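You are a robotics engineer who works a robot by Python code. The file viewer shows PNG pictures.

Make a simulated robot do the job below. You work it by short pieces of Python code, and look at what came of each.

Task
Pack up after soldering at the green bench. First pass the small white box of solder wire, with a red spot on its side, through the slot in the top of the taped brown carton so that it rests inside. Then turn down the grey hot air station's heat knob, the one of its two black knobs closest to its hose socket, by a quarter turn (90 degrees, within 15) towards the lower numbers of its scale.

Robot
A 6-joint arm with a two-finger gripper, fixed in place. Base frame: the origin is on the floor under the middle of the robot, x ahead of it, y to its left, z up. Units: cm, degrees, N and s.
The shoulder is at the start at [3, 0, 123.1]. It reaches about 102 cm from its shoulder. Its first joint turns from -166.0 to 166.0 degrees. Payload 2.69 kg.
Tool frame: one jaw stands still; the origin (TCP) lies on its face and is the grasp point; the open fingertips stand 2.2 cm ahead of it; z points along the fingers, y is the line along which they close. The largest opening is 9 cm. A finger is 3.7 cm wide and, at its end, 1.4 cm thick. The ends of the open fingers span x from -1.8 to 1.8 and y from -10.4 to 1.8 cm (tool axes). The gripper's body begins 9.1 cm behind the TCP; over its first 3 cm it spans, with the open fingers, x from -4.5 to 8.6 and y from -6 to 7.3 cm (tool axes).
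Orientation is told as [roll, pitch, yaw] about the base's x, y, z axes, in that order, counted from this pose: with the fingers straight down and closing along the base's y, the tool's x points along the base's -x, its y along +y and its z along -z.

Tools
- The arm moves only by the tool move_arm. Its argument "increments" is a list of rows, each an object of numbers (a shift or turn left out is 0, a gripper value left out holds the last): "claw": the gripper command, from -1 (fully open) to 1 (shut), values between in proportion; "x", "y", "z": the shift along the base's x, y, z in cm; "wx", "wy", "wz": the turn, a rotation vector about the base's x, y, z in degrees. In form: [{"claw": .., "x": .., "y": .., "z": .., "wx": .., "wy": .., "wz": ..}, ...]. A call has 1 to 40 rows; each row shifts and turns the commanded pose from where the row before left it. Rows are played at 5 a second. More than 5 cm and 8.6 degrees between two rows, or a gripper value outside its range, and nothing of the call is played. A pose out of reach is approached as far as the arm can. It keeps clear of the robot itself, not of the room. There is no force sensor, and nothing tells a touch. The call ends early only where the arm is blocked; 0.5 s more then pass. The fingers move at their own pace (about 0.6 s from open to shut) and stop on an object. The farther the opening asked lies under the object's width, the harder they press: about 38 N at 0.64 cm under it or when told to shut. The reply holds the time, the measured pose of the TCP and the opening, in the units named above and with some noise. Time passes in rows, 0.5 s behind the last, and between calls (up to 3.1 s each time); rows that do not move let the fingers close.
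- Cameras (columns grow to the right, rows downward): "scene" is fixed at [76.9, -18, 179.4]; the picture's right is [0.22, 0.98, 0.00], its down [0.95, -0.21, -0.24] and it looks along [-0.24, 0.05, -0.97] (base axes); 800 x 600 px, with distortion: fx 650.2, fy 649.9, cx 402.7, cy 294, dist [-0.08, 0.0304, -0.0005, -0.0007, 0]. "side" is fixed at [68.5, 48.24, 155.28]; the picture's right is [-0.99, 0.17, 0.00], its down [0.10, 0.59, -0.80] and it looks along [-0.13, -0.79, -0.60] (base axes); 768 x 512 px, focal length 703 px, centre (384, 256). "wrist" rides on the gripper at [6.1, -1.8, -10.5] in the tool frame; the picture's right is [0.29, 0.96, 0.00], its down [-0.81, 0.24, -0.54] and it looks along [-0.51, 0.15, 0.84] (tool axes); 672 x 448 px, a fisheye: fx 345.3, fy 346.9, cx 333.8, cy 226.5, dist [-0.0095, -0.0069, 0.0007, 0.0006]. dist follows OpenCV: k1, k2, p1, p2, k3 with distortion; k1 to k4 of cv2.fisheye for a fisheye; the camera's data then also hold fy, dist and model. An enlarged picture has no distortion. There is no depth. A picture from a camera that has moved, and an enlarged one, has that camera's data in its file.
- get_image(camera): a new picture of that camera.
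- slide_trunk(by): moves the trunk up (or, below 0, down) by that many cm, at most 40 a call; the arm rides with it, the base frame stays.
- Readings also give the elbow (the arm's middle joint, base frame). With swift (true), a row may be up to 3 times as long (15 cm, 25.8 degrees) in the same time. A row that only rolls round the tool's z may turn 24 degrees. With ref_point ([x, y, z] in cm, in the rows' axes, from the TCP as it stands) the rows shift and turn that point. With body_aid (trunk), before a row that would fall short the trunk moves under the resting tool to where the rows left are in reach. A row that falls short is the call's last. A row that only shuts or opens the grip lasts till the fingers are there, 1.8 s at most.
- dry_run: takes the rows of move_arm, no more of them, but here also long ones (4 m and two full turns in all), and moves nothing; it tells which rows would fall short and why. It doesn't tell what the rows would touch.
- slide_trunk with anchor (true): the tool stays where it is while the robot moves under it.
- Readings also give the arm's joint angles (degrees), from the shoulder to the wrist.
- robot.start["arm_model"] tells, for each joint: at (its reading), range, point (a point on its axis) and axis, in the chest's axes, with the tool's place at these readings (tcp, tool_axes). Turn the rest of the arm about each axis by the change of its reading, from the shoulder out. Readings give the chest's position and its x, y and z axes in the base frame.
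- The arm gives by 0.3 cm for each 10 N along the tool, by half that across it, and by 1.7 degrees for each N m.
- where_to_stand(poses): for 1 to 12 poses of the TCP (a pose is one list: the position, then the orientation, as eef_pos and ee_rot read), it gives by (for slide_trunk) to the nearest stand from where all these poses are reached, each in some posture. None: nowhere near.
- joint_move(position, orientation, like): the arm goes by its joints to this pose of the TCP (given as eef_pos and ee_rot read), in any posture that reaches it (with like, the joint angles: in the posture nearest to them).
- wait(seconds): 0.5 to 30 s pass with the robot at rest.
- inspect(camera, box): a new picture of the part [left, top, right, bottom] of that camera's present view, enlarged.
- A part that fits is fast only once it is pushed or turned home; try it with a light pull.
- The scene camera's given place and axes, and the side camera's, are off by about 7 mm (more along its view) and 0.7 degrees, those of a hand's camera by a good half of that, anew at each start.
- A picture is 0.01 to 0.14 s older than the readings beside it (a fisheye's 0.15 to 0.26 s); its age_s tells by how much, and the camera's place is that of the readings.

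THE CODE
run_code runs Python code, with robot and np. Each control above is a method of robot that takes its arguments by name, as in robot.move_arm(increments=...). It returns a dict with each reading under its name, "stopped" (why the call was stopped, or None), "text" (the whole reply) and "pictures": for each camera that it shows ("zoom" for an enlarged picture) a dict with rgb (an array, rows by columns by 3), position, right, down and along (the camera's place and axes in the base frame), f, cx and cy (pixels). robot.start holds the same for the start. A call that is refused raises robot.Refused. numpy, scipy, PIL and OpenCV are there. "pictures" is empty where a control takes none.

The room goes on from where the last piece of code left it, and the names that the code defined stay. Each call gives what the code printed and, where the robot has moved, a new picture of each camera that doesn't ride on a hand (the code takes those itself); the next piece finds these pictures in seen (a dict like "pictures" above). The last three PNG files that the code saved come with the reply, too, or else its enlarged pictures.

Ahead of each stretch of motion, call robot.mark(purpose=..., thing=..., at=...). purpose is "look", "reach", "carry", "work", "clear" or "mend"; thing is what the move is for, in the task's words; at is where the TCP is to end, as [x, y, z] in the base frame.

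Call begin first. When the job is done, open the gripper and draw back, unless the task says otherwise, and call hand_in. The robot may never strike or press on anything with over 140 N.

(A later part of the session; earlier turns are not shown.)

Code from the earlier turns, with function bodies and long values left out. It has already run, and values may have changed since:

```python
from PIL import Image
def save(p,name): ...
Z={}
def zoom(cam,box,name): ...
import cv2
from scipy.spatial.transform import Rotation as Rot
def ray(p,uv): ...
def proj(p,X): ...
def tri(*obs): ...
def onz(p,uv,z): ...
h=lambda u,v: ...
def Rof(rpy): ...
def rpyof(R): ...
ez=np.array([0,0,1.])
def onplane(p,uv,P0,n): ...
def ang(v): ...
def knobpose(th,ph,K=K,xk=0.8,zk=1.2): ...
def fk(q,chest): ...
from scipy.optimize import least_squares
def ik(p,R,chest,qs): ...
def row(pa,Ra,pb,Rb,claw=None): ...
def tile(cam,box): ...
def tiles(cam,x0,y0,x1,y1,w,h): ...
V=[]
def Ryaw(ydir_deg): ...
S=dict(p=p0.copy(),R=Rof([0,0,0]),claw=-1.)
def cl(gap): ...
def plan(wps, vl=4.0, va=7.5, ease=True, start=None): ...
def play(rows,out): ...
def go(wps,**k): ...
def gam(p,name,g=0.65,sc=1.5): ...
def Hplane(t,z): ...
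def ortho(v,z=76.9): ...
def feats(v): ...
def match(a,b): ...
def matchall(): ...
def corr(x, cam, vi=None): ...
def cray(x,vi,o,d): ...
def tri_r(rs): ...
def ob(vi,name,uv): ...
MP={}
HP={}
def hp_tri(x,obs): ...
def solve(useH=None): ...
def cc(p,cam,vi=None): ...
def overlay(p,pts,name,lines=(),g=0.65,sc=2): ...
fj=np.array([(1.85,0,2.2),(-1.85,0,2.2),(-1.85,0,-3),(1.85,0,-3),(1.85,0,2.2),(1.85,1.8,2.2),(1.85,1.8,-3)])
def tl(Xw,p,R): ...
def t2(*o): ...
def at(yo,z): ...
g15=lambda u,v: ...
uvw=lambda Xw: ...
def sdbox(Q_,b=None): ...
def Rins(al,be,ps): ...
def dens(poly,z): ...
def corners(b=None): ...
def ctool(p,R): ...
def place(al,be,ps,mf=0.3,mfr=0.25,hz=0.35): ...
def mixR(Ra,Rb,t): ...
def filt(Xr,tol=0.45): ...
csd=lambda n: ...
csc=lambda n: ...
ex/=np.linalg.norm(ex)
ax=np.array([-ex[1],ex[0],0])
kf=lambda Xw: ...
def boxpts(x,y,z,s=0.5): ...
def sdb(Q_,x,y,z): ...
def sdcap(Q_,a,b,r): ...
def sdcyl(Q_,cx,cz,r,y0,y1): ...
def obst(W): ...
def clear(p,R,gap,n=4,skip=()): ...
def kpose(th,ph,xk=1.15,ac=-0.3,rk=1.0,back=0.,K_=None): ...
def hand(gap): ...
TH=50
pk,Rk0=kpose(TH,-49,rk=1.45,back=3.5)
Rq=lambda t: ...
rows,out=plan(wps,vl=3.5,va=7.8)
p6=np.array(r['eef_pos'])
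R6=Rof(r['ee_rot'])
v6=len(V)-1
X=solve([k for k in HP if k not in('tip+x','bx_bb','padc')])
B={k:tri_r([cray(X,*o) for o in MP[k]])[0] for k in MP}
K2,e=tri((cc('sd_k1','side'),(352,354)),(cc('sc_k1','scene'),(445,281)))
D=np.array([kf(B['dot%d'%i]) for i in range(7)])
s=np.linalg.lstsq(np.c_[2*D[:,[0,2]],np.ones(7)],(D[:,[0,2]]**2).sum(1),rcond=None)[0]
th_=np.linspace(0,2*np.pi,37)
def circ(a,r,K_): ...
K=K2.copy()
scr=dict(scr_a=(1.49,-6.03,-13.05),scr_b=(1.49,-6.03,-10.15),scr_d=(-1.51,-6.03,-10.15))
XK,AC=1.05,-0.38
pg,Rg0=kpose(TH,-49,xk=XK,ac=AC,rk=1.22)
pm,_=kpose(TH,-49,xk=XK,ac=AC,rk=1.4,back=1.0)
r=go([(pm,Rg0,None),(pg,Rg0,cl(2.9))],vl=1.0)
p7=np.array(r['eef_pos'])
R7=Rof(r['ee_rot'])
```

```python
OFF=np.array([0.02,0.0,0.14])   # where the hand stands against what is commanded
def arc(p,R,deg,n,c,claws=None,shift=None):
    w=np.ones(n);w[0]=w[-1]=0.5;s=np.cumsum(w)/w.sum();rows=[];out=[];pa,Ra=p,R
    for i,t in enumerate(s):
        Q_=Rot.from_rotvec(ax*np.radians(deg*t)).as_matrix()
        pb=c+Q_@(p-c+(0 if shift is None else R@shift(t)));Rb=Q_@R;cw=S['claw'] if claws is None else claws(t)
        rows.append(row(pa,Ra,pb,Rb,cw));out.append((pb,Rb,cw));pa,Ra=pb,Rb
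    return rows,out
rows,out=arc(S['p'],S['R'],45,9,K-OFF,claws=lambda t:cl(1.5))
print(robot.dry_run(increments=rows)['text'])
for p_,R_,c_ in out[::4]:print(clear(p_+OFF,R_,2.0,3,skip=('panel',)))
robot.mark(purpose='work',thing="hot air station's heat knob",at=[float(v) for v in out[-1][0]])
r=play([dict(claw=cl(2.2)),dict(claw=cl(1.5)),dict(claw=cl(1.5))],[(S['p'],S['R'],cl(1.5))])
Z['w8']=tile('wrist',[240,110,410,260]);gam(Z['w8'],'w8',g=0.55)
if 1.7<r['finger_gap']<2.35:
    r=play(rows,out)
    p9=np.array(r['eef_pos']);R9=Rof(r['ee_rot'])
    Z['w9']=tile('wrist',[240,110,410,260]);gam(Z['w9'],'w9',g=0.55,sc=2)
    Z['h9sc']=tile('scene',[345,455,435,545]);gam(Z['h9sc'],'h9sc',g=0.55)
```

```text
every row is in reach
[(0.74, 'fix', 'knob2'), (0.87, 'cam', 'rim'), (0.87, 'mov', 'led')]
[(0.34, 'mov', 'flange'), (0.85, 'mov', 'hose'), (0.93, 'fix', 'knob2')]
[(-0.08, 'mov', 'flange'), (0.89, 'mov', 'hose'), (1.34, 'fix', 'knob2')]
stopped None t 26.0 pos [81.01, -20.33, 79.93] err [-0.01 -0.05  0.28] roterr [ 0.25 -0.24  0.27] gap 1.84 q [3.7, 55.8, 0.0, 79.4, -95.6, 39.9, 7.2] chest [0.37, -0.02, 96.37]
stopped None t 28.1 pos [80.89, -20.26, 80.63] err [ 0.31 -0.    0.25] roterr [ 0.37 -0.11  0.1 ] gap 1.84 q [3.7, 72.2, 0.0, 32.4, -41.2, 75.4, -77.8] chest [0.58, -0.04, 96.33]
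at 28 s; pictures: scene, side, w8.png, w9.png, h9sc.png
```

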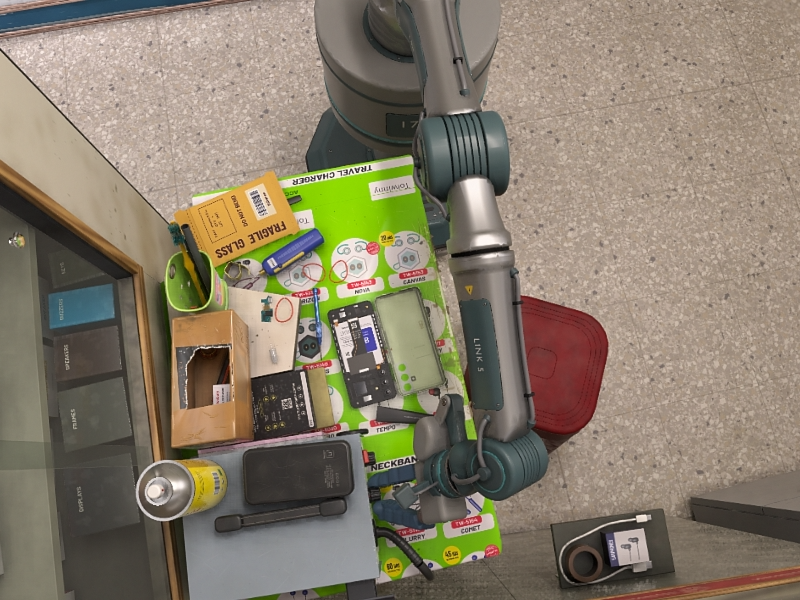

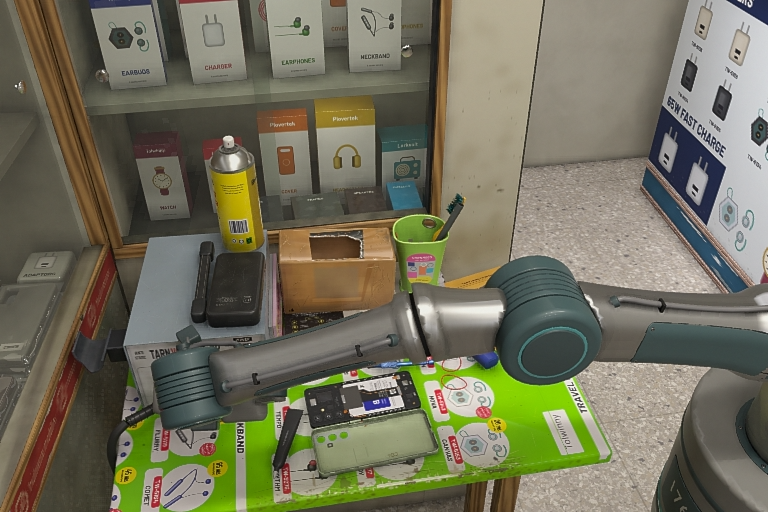

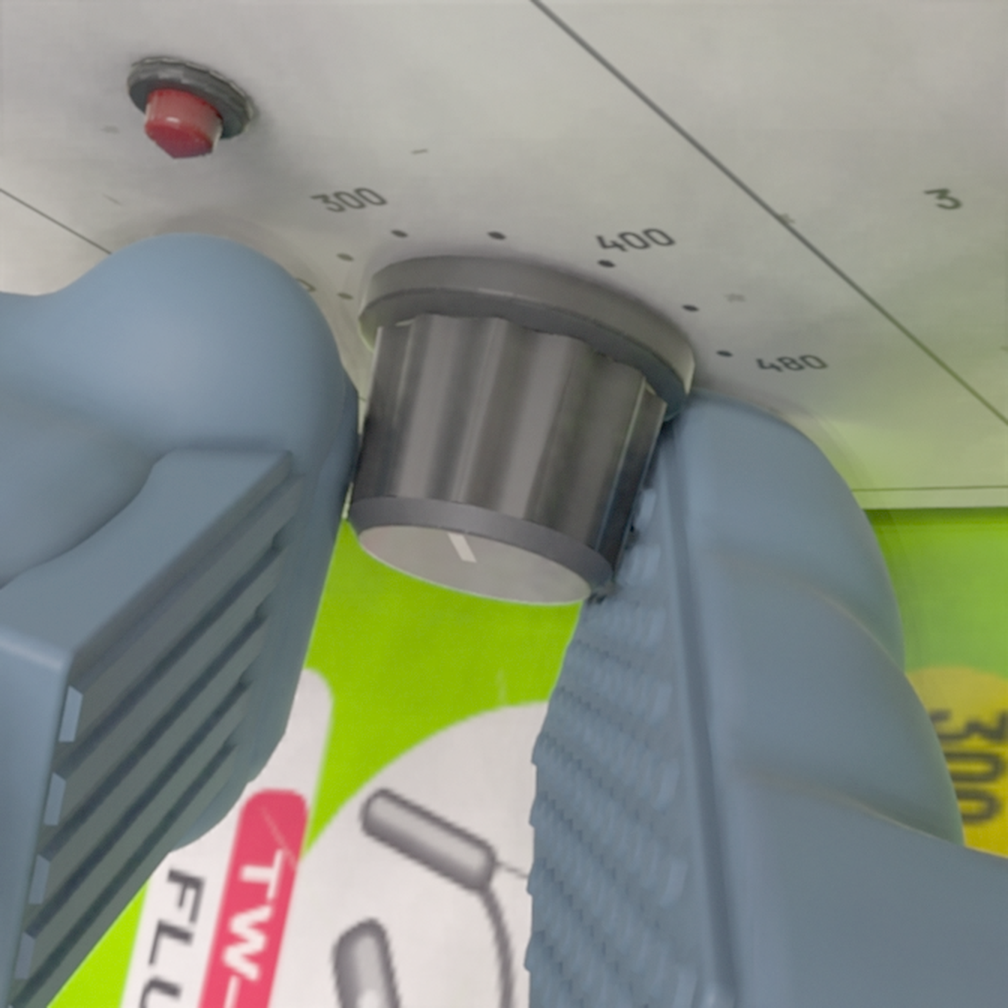

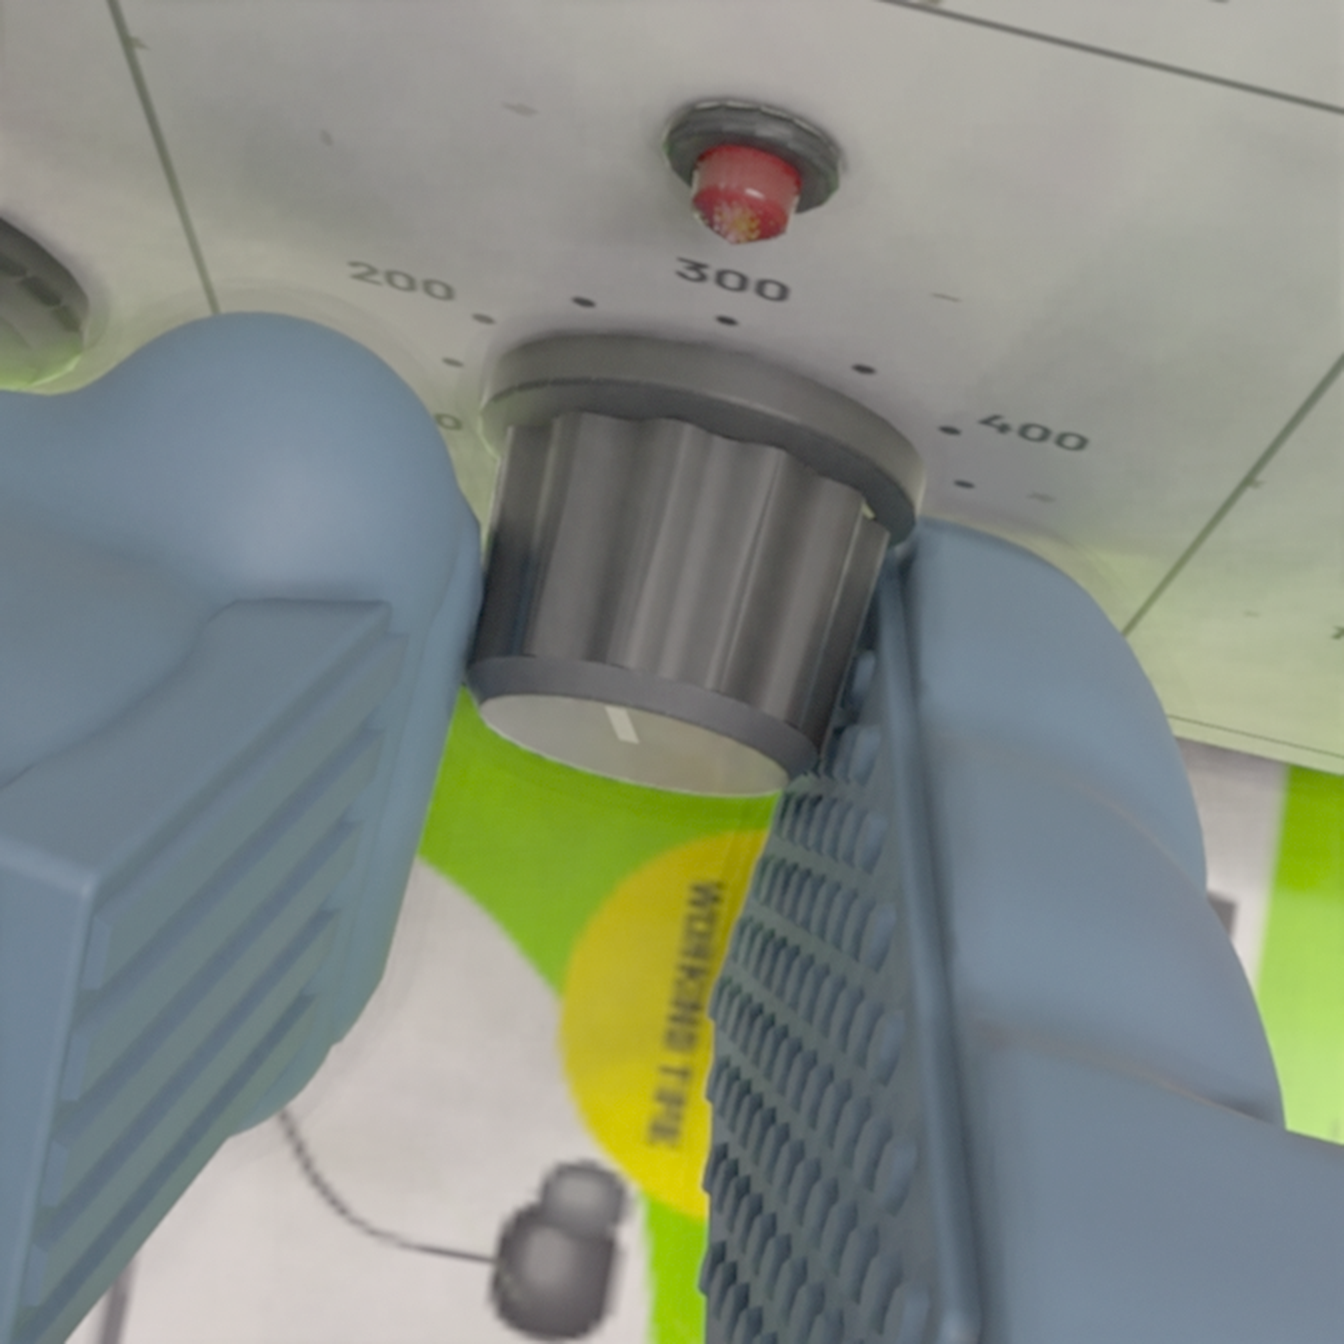

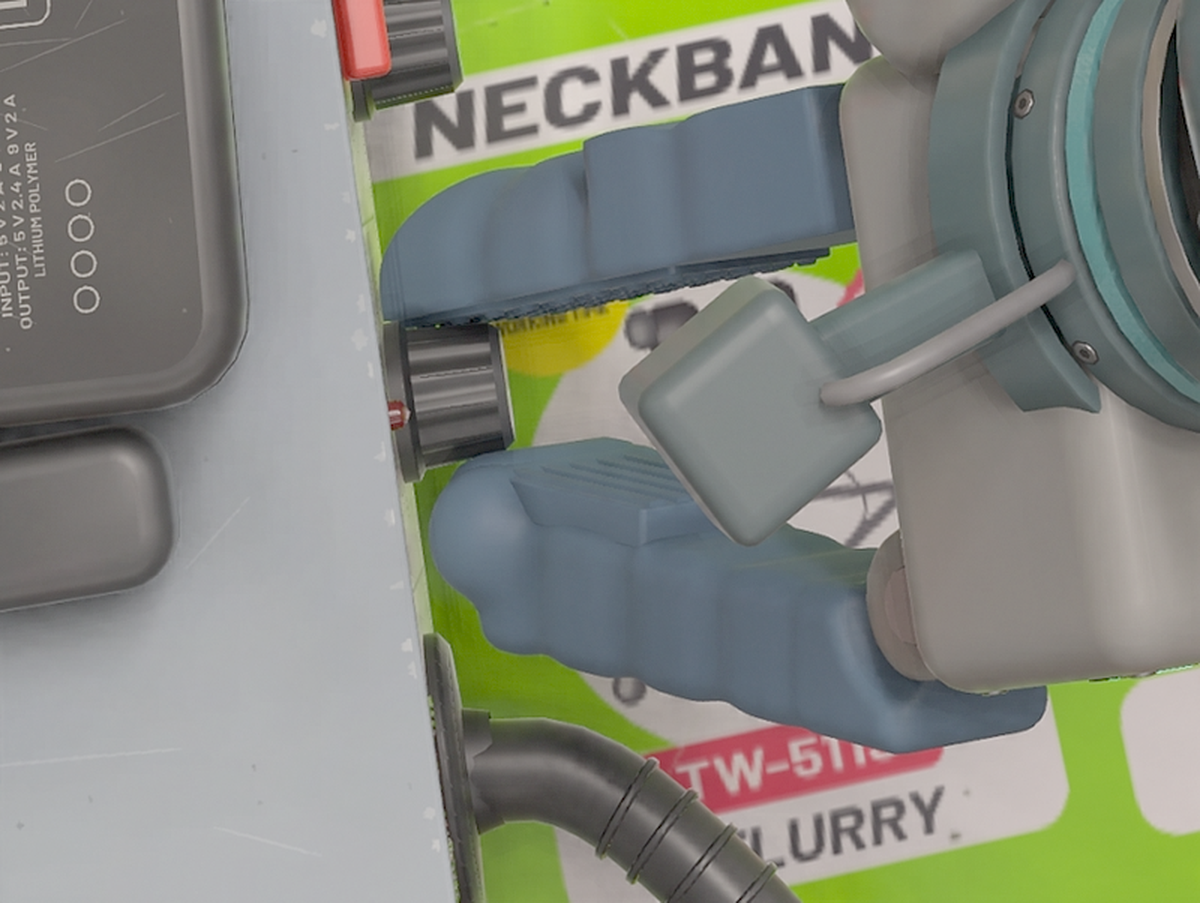

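```python
dotang=[-90,-60,-30,0,30,60,90,120]
def pointer(p,dots,pin,pout):
    # fit the camera's shift to the scale dots, then read the pointer on the knob's face
    W=np.array([K-1.745*ax+1.35*(np.cos(np.radians(a))*ez-np.sin(np.radians(a))*ex) for a in dots])
    uv=np.array(list(dots.values()),float)
    def f(d):
        q=dict(p);q['position']=p['position']+d;return np.r_[(proj(q,W)-uv).ravel(),d/0.3]
    s=least_squares(f,np.zeros(3));q=dict(p);q['position']=p['position']+s.x
    a=onplane(q,pin,K,ax);b=onplane(q,pout,K,ax)
    def g(t):return (proj(q,K+0.78*(np.cos(np.radians(t[0]))*ez-np.sin(np.radians(t[0]))*ex))[0]-np.array(pout))
    return dict(line=ang(b-a).round(1),tip=least_squares(g,[ang(b-a)]).x.round(1),res=np.abs(s.fun[:-3]).max().round(1),shift=s.x)
print('before',pointer(cc('w7','wrist',R7),{-60:h(433,383),-30:h(432,330),0:h(505,298),30:h(636,301),60:h(783,339),90:h(896,399),120:h(941,461)},h(601,739),h(571,701)))
print('after 1',pointer(cc('w9','wrist',R9),{-90:h(453,362),-60:h(484,318),-30:h(584,301),0:h(728,320),30:h(864,369),60:h(950,430),90:h(964,484)},h(629,742),h(613,706)))
bump=lambda t:np.array([0,0.15,-0.2])*min(1,np.sin(np.pi*t)*2.5)
rows,out=arc(S['p'],S['R'],-45,7,K-OFF,claws=lambda t:cl(2.8),shift=bump)
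rows=[dict(claw=cl(2.8)),dict(claw=cl(2.8))]+rows
robot.mark(purpose='reach',thing="hot air station's heat knob",at=[float(v) for v in out[-1][0]])
r=play(rows,out)
p10=np.array(r['eef_pos']);R10=Rof(r['ee_rot'])
Z['w10']=tile('wrist',[240,110,410,260]);gam(Z['w10'],'w10',g=0.55,sc=2)
```

```text
before {'line': np.float64(28.0), 'tip': array([29.4]), 'res': np.float64(1.6), 'shift': array([-0.09, -0.05,  0.01])}
after 1 {'line': np.float64(-10.8), 'tip': array([-8.5]), 'res': np.float64(3.5), 'shift': array([-0.15,  0.04,  0.16])}
stopped None t 31.3 pos [80.91, -20.35, 79.67] err [-0.11 -0.07  0.02] roterr [-0.03  0.06 -0.07] gap 2.77 q [3.6, 56.0, 0.0, 79.2, -95.1, 40.3, 6.7] chest [0.42, 0.07, 96.3]
at 31 s; pictures: scene, side, w10.png
```

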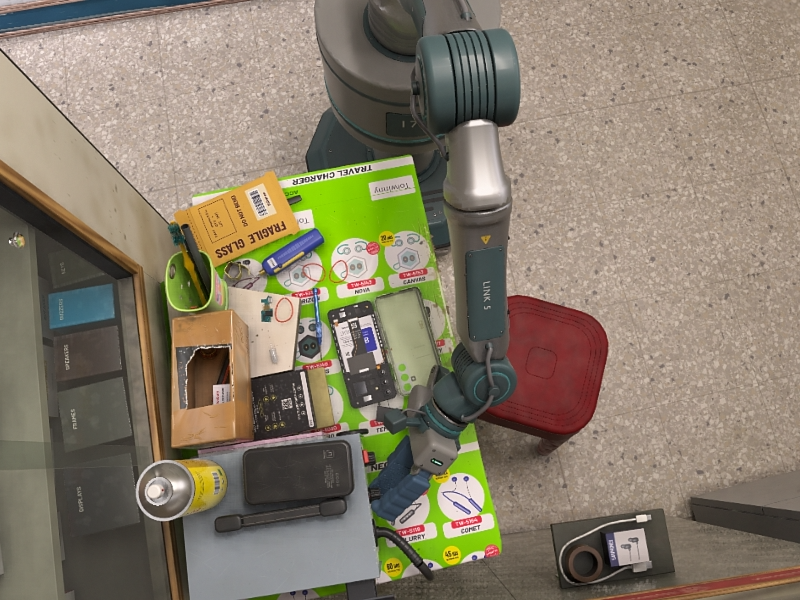

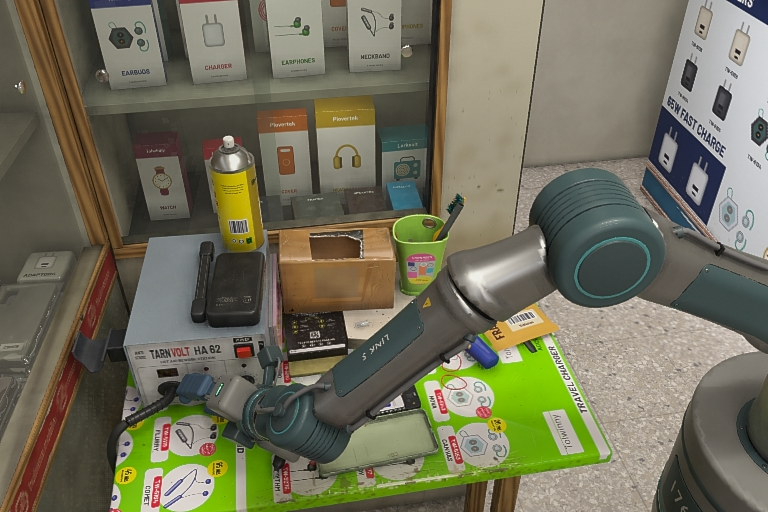

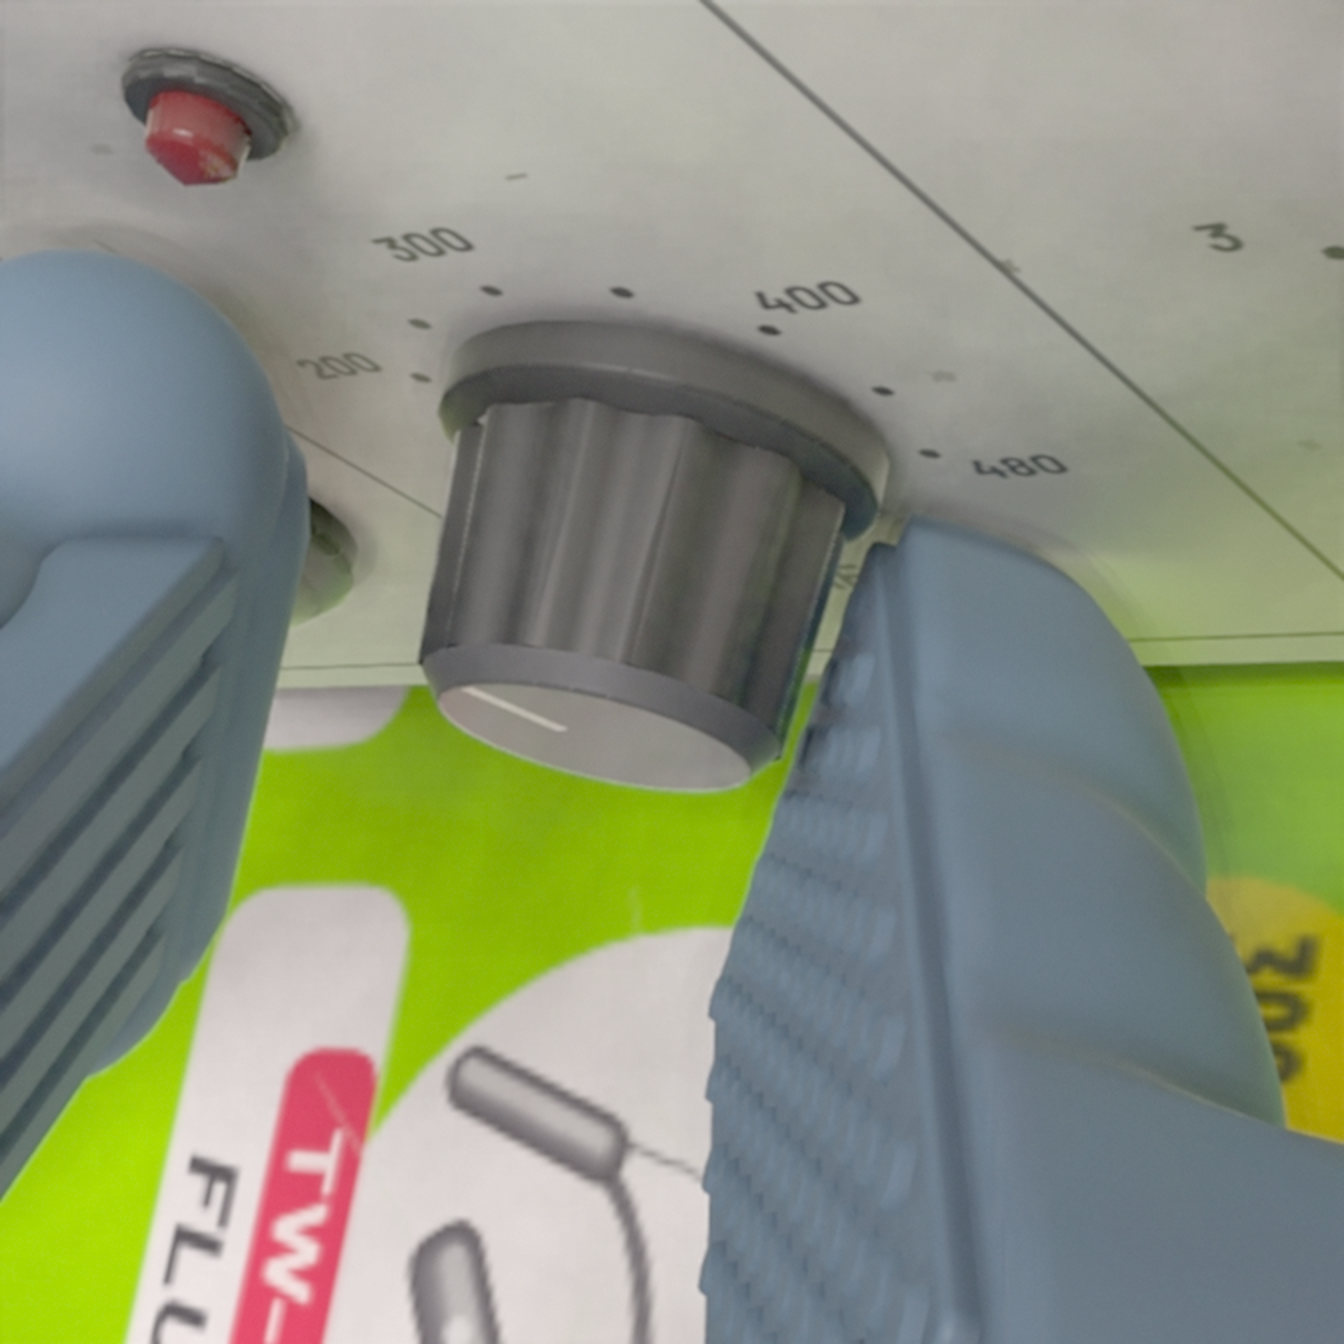

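```python
print('now',pointer(cc('w10','wrist',R10),{-60:h(421,377),-30:h(419,323),0:h(491,290),30:h(622,292),60:h(769,330),90:h(883,391),120:h(929,454)},h(564,729),h(465,688)))
for d in(46,48,49):
    rows,out=arc(S['p'],S['R'],d,9,K-OFF,claws=lambda t:cl(1.35))
    print(d,robot.dry_run(increments=rows)['text'],ik(out[-1][0],out[-1][1],np.array([.58,0,96.33]),np.array([3,70,35,-42,75,-77.])))
```

```text
now {'line': np.float64(-12.5), 'tip': array([-12.6]), 'res': np.float64(1.2), 'shift': array([-0.03,  0.06,  0.12])}
46 every row is in reach (array([  3.57,  74.55,  29.06, -41.24,  77.48, -79.2 ]), np.float64(8.845964271820198e-12))
48 every row is in reach (array([  3.57,  78.3 ,  21.18, -40.52,  82.11, -83.28]), np.float64(6.298869055482205e-11))
49 every row is in reach (array([  3.57,  82.9 ,  11.59, -40.14,  86.63, -87.17]), np.float64(0.02761325628867952))
at 31 s; pictures: scene, side
```

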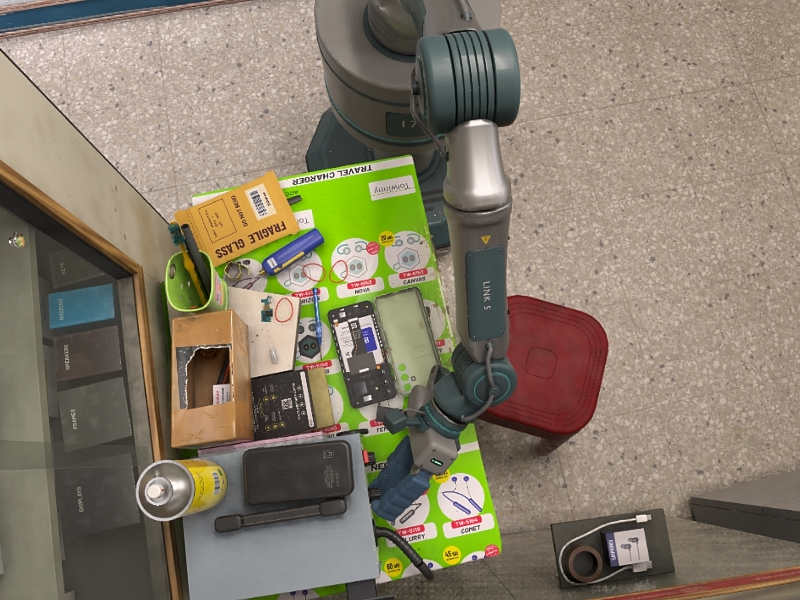

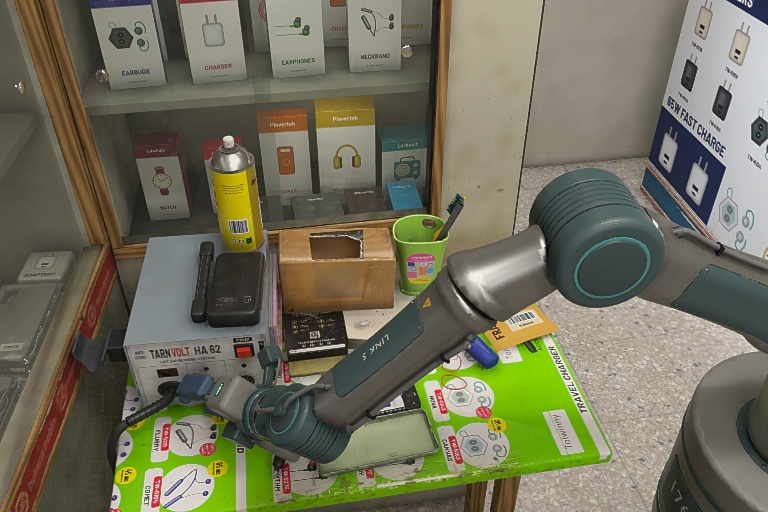

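```python
pa=S['p']-S['R'][:,1]*0.15
rows,out=arc(pa,S['R'],47,9,K-np.array([0.05,0,0.12]),claws=lambda t:cl(1.4))
pre_rows=[row(S['p'],S['R'],pa,S['R'],cl(2.3)),dict(claw=cl(1.4)),dict(claw=cl(1.4)),dict(claw=cl(1.4))]
print(robot.dry_run(increments=pre_rows+rows)['text'])
robot.mark(purpose='work',thing="hot air station's heat knob",at=[float(v) for v in out[-1][0]])
r=play(pre_rows+rows,out)
p11=np.array(r['eef_pos']);R11=Rof(r['ee_rot'])
Z['w11']=tile('wrist',[240,110,410,260]);gam(Z['w11'],'w11',g=0.55,sc=2)
```

```text
every row is in reach
stopped None t 34.5 pos [80.77, -20.36, 80.55] err [ 0.07 -0.1   0.14] roterr [0.18 0.15 0.04] gap 1.85 q [3.7, 76.1, 0.0, 24.6, -40.6, 80.1, -81.8] chest [0.42, 0.07, 96.3]
at 34 s; pictures: scene, side, w11.png
```

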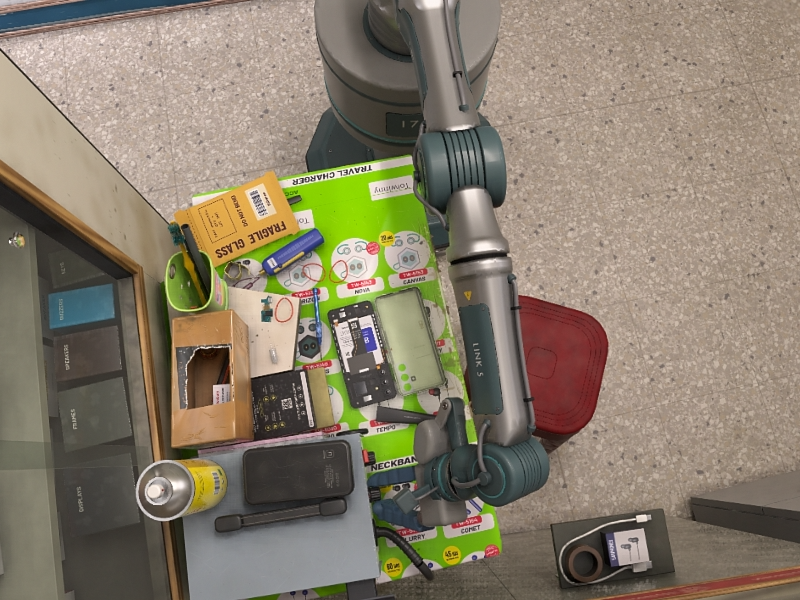

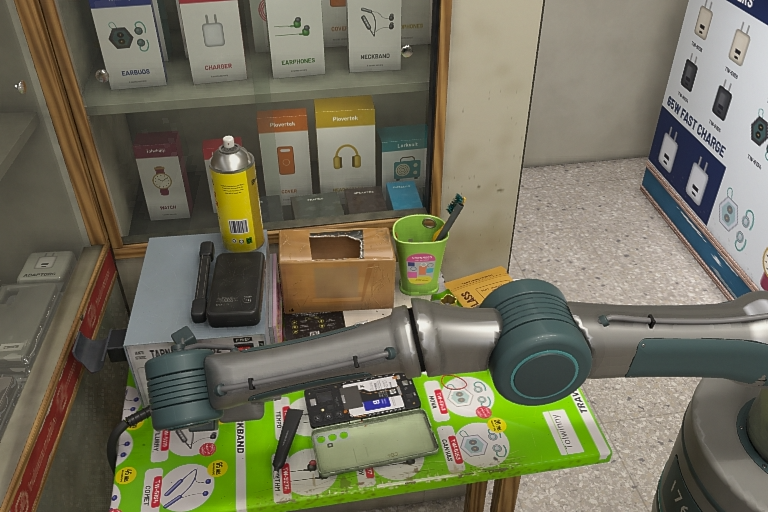

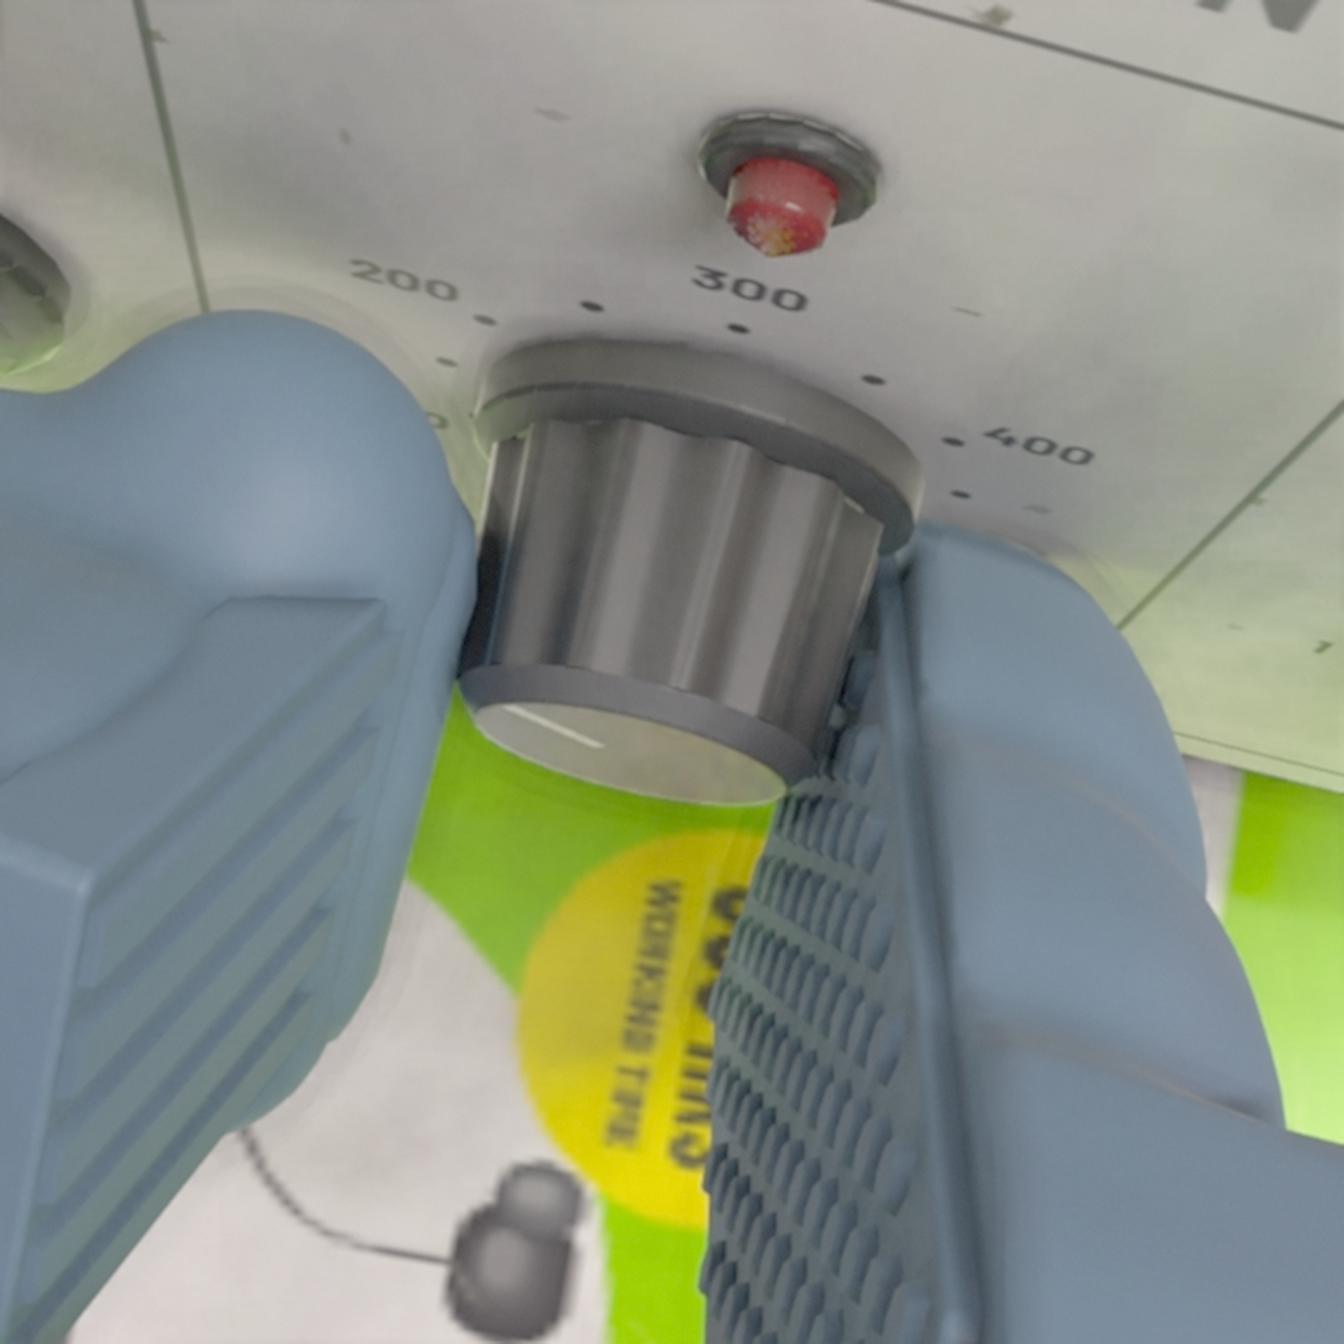

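```python
m=pointer(cc('w11','wrist',R11),{-90:h(447,361),-60:h(485,320),-30:h(592,306),0:h(738,328),30:h(874,380),60:h(953,441),90:h(960,494)},h(601,746),h(508,706));print(m)
turn=29.5-(m['line']+m['tip'][0])/2;print('turned',turn)
if 81<turn<99:
    a,Ra=kpose(TH,-5,xk=XK,ac=AC,rk=1.3,back=0.6);b,Rb=kpose(TH,-10,xk=XK,ac=AC,rk=1.35,back=3.0)
    c,Rc_=kpose(TH,-18,xk=XK,ac=AC,rk=1.35,back=8.0)
    d=np.array([66,-8,94.]);Rd=kpose(TH,-25)[1]
    rows,out=plan([(a-OFF,Ra,cl(2.8)),(b,Rb,cl(2.8)),(c+[-1,0,0],Rc_,cl(3.6)),(d,Rd,-1.)],vl=2.6,va=4,start=dict(S,claw=cl(2.8)))
    rows=[dict(claw=cl(2.8)),dict(claw=cl(2.8))]+rows
    for p_,R_,c_ in out:print(p_,clear(p_,R_,(1-c_)*4.5,2,skip=('panel',)))
    dr=robot.dry_run(increments=rows)['text'];print(dr)
    if 'every row' in dr:
        robot.mark(purpose='clear',thing="hot air station's heat knob",at=[float(v) for v in d])
        r=play(rows,out)
        Z['f_k']=tile('side',[190,368,232,404]);gam(Z['f_k'],'f_k',g=0.8,sc=1)
        Z['f_st']=tile('side',[120,320,290,430]);gam(Z['f_st'],'f_st',g=0.8,sc=1)
        Z['f_slot']=tile('scene',[165,335,245,420]);gam(Z['f_slot'],'f_slot',g=0.55,sc=1.3)
```

```text
{'line': np.float64(-57.6), 'tip': array([-53.2]), 'res': np.float64(2.4), 'shift': array([-0.12,  0.02,  0.07])}
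turned 84.9
[ 80.51 -20.03  80.59] [(-0.05, 'mov', 'flange'), (0.2, 'mov', 'hose')]
[ 80.28 -19.28  81.39] [(0.82, 'mov', 'hose'), (0.88, 'mov', 'flange')]
[ 79.92 -18.01  82.85] [(1.91, 'fix', 'knob2'), (2.32, 'mov', 'led')]
[ 78.85 -16.42  84.48] [(3.09, 'fix', 'switch'), (3.24, 'fix', 'knob2')]
[ 77.7  -14.88  86.07] [(3.92, 'fix', 'switch'), (4.99, 'mov', 'lid')]
[ 75.83 -13.78  87.34] [(4.89, 'fix', 'switch'), (5.06, 'fix', 'rim')]
[ 73.95 -12.68  88.61] [(5.58, 'fix', 'rim'), (6.1, 'fix', 'switch')]
[ 72.08 -11.58  89.88] [(6.56, 'fix', 'rim'), (7.65, 'fix', 'lid')]
[ 70.21 -10.48  91.15] [(7.87, 'fix', 'rim'), (9.12, 'fix', 'lid')]
[68.34 -9.38 92.41] [(9.66, 'fix', 'rim'), (10.96, 'fix', 'lid')]
[66.84 -8.5  93.43] [(11.29, 'fix', 'rim'), (12.61, 'fix', 'lid')]
[66. -8. 94.] [(12.26, 'fix', 'rim'), (13.57, 'fix', 'lid')]
every row is in reach
stopped None t 38.1 pos [65.78, -8.11, 94.13] err [-0.22 -0.11  0.13] roterr [ 0.07 -0.18  0.22] gap 8.94 q [-7.8, 29.8, 0.0, 96.1, -57.2, 55.5, -34.5] chest [0.36, -0.06, 96.28]
at 38 s; pictures: scene, side, f_k.png, f_st.png, f_slot.png
```

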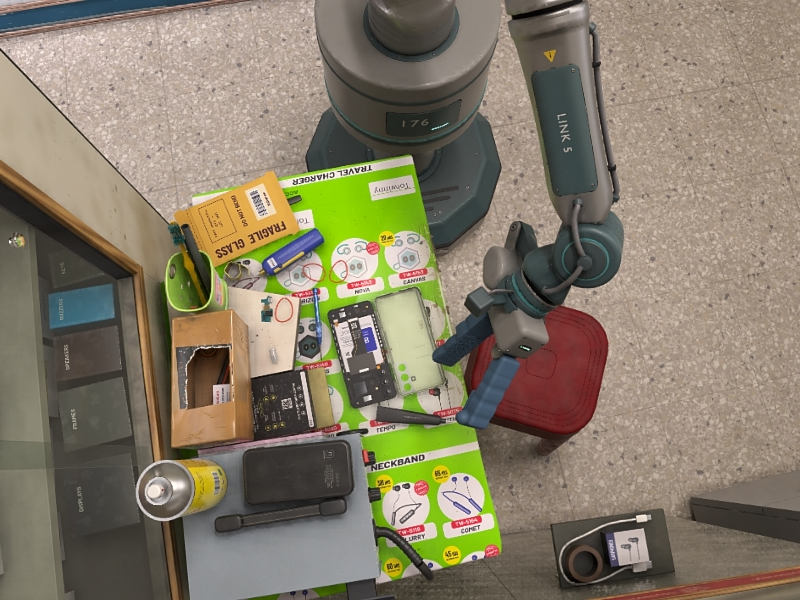

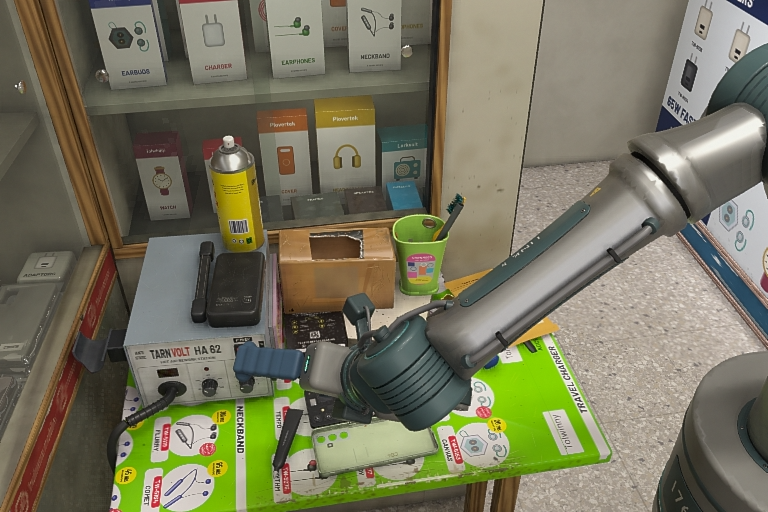

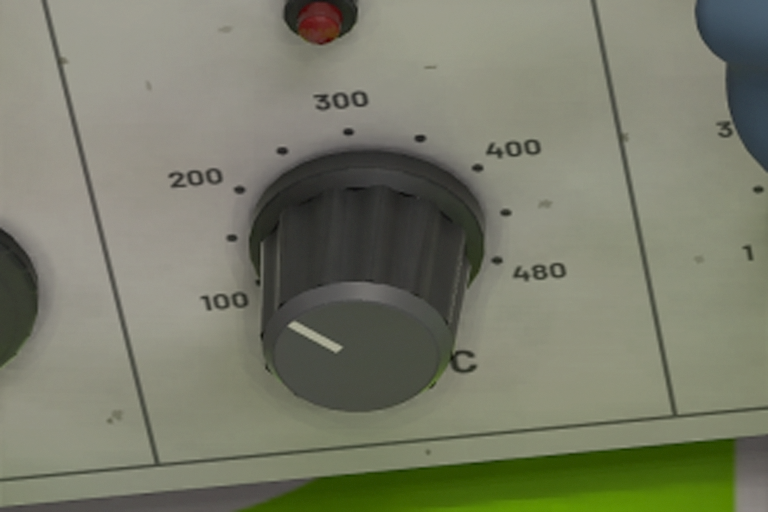

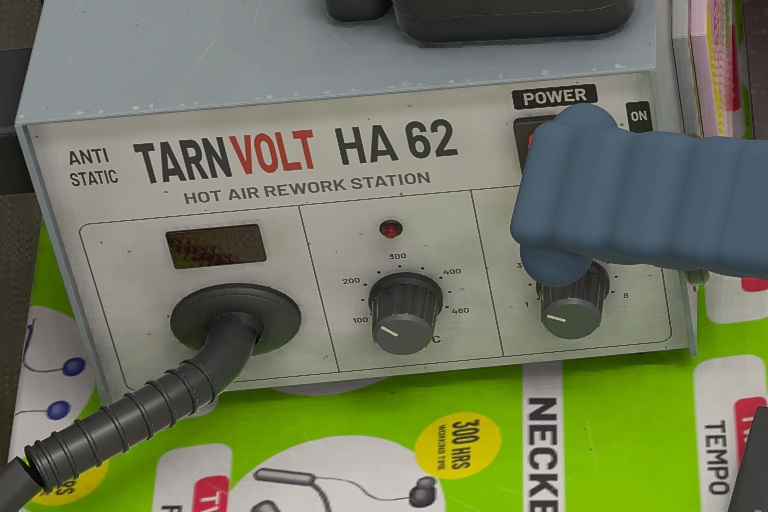

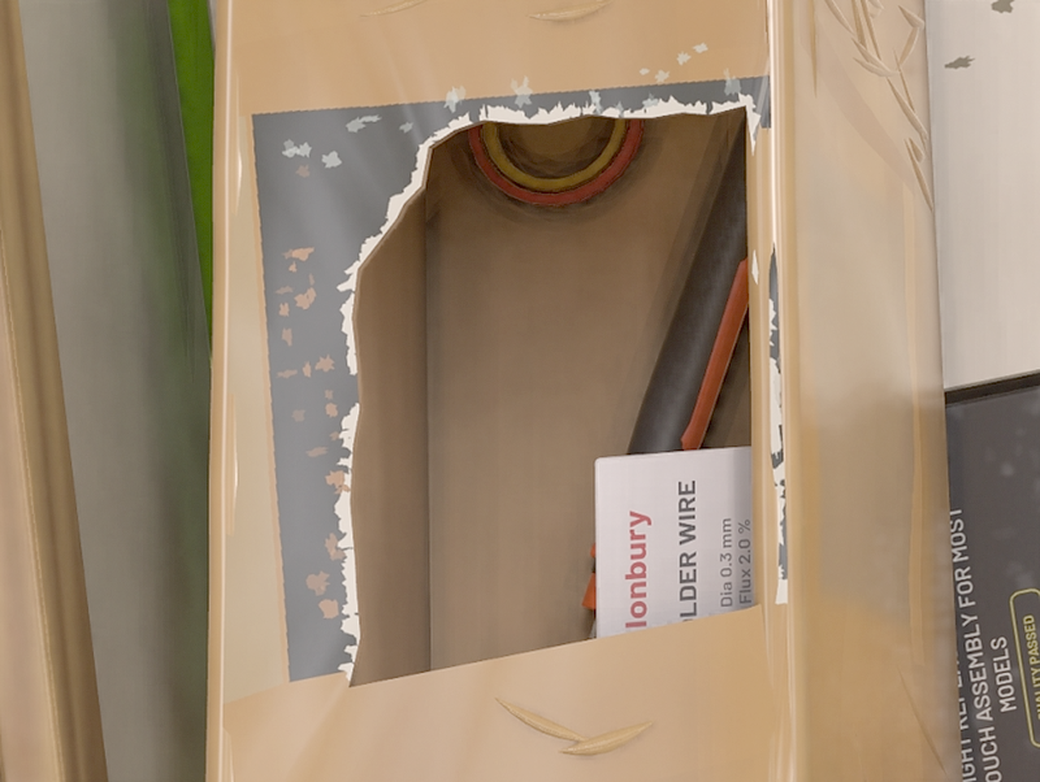

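```python
k0=cc('sd_k1','side');k9=cc('f_k','side')
a0=ang(onplane(k0,(381,308),K,ax)-onplane(k0,(360,345),K,ax));a9=ang(onplane(k9,(290,324),K,ax)-onplane(k9,(340,350),K,ax));print(a0,a9,'turn',a0-a9)
now=tiles('scene',140,145,520,600,200,150)
o9,_=ortho(dict(t=now));o0=V[0]['o']
g=lambda o:(lambda a:(a-cv2.GaussianBlur(a,(0,0),25)))(cv2.GaussianBlur(cv2.cvtColor(o,cv2.COLOR_RGB2GRAY).astype(np.float32),(0,0),2))
df=np.clip(np.abs(g(o0)-g(o9))*4,0,255).astype(np.uint8)
Image.fromarray(np.hstack([o0,o9,np.dstack([df]*3)])).resize((1800,900)).save('cmp.png')
Z['f_w']=tile('wrist',[180,20,480,260]);gam(Z['f_w'],'f_w',g=0.8,sc=1.5)
Z['f_sk']=tile('scene',[320,420,450,590]);save(Z['f_sk'],'f_sk.png')
```

```text
29.090273873614787 -44.28359257896729 turn 73.37386645258208
at 38 s; pictures: cmp.png, f_w.png, f_sk.png
```

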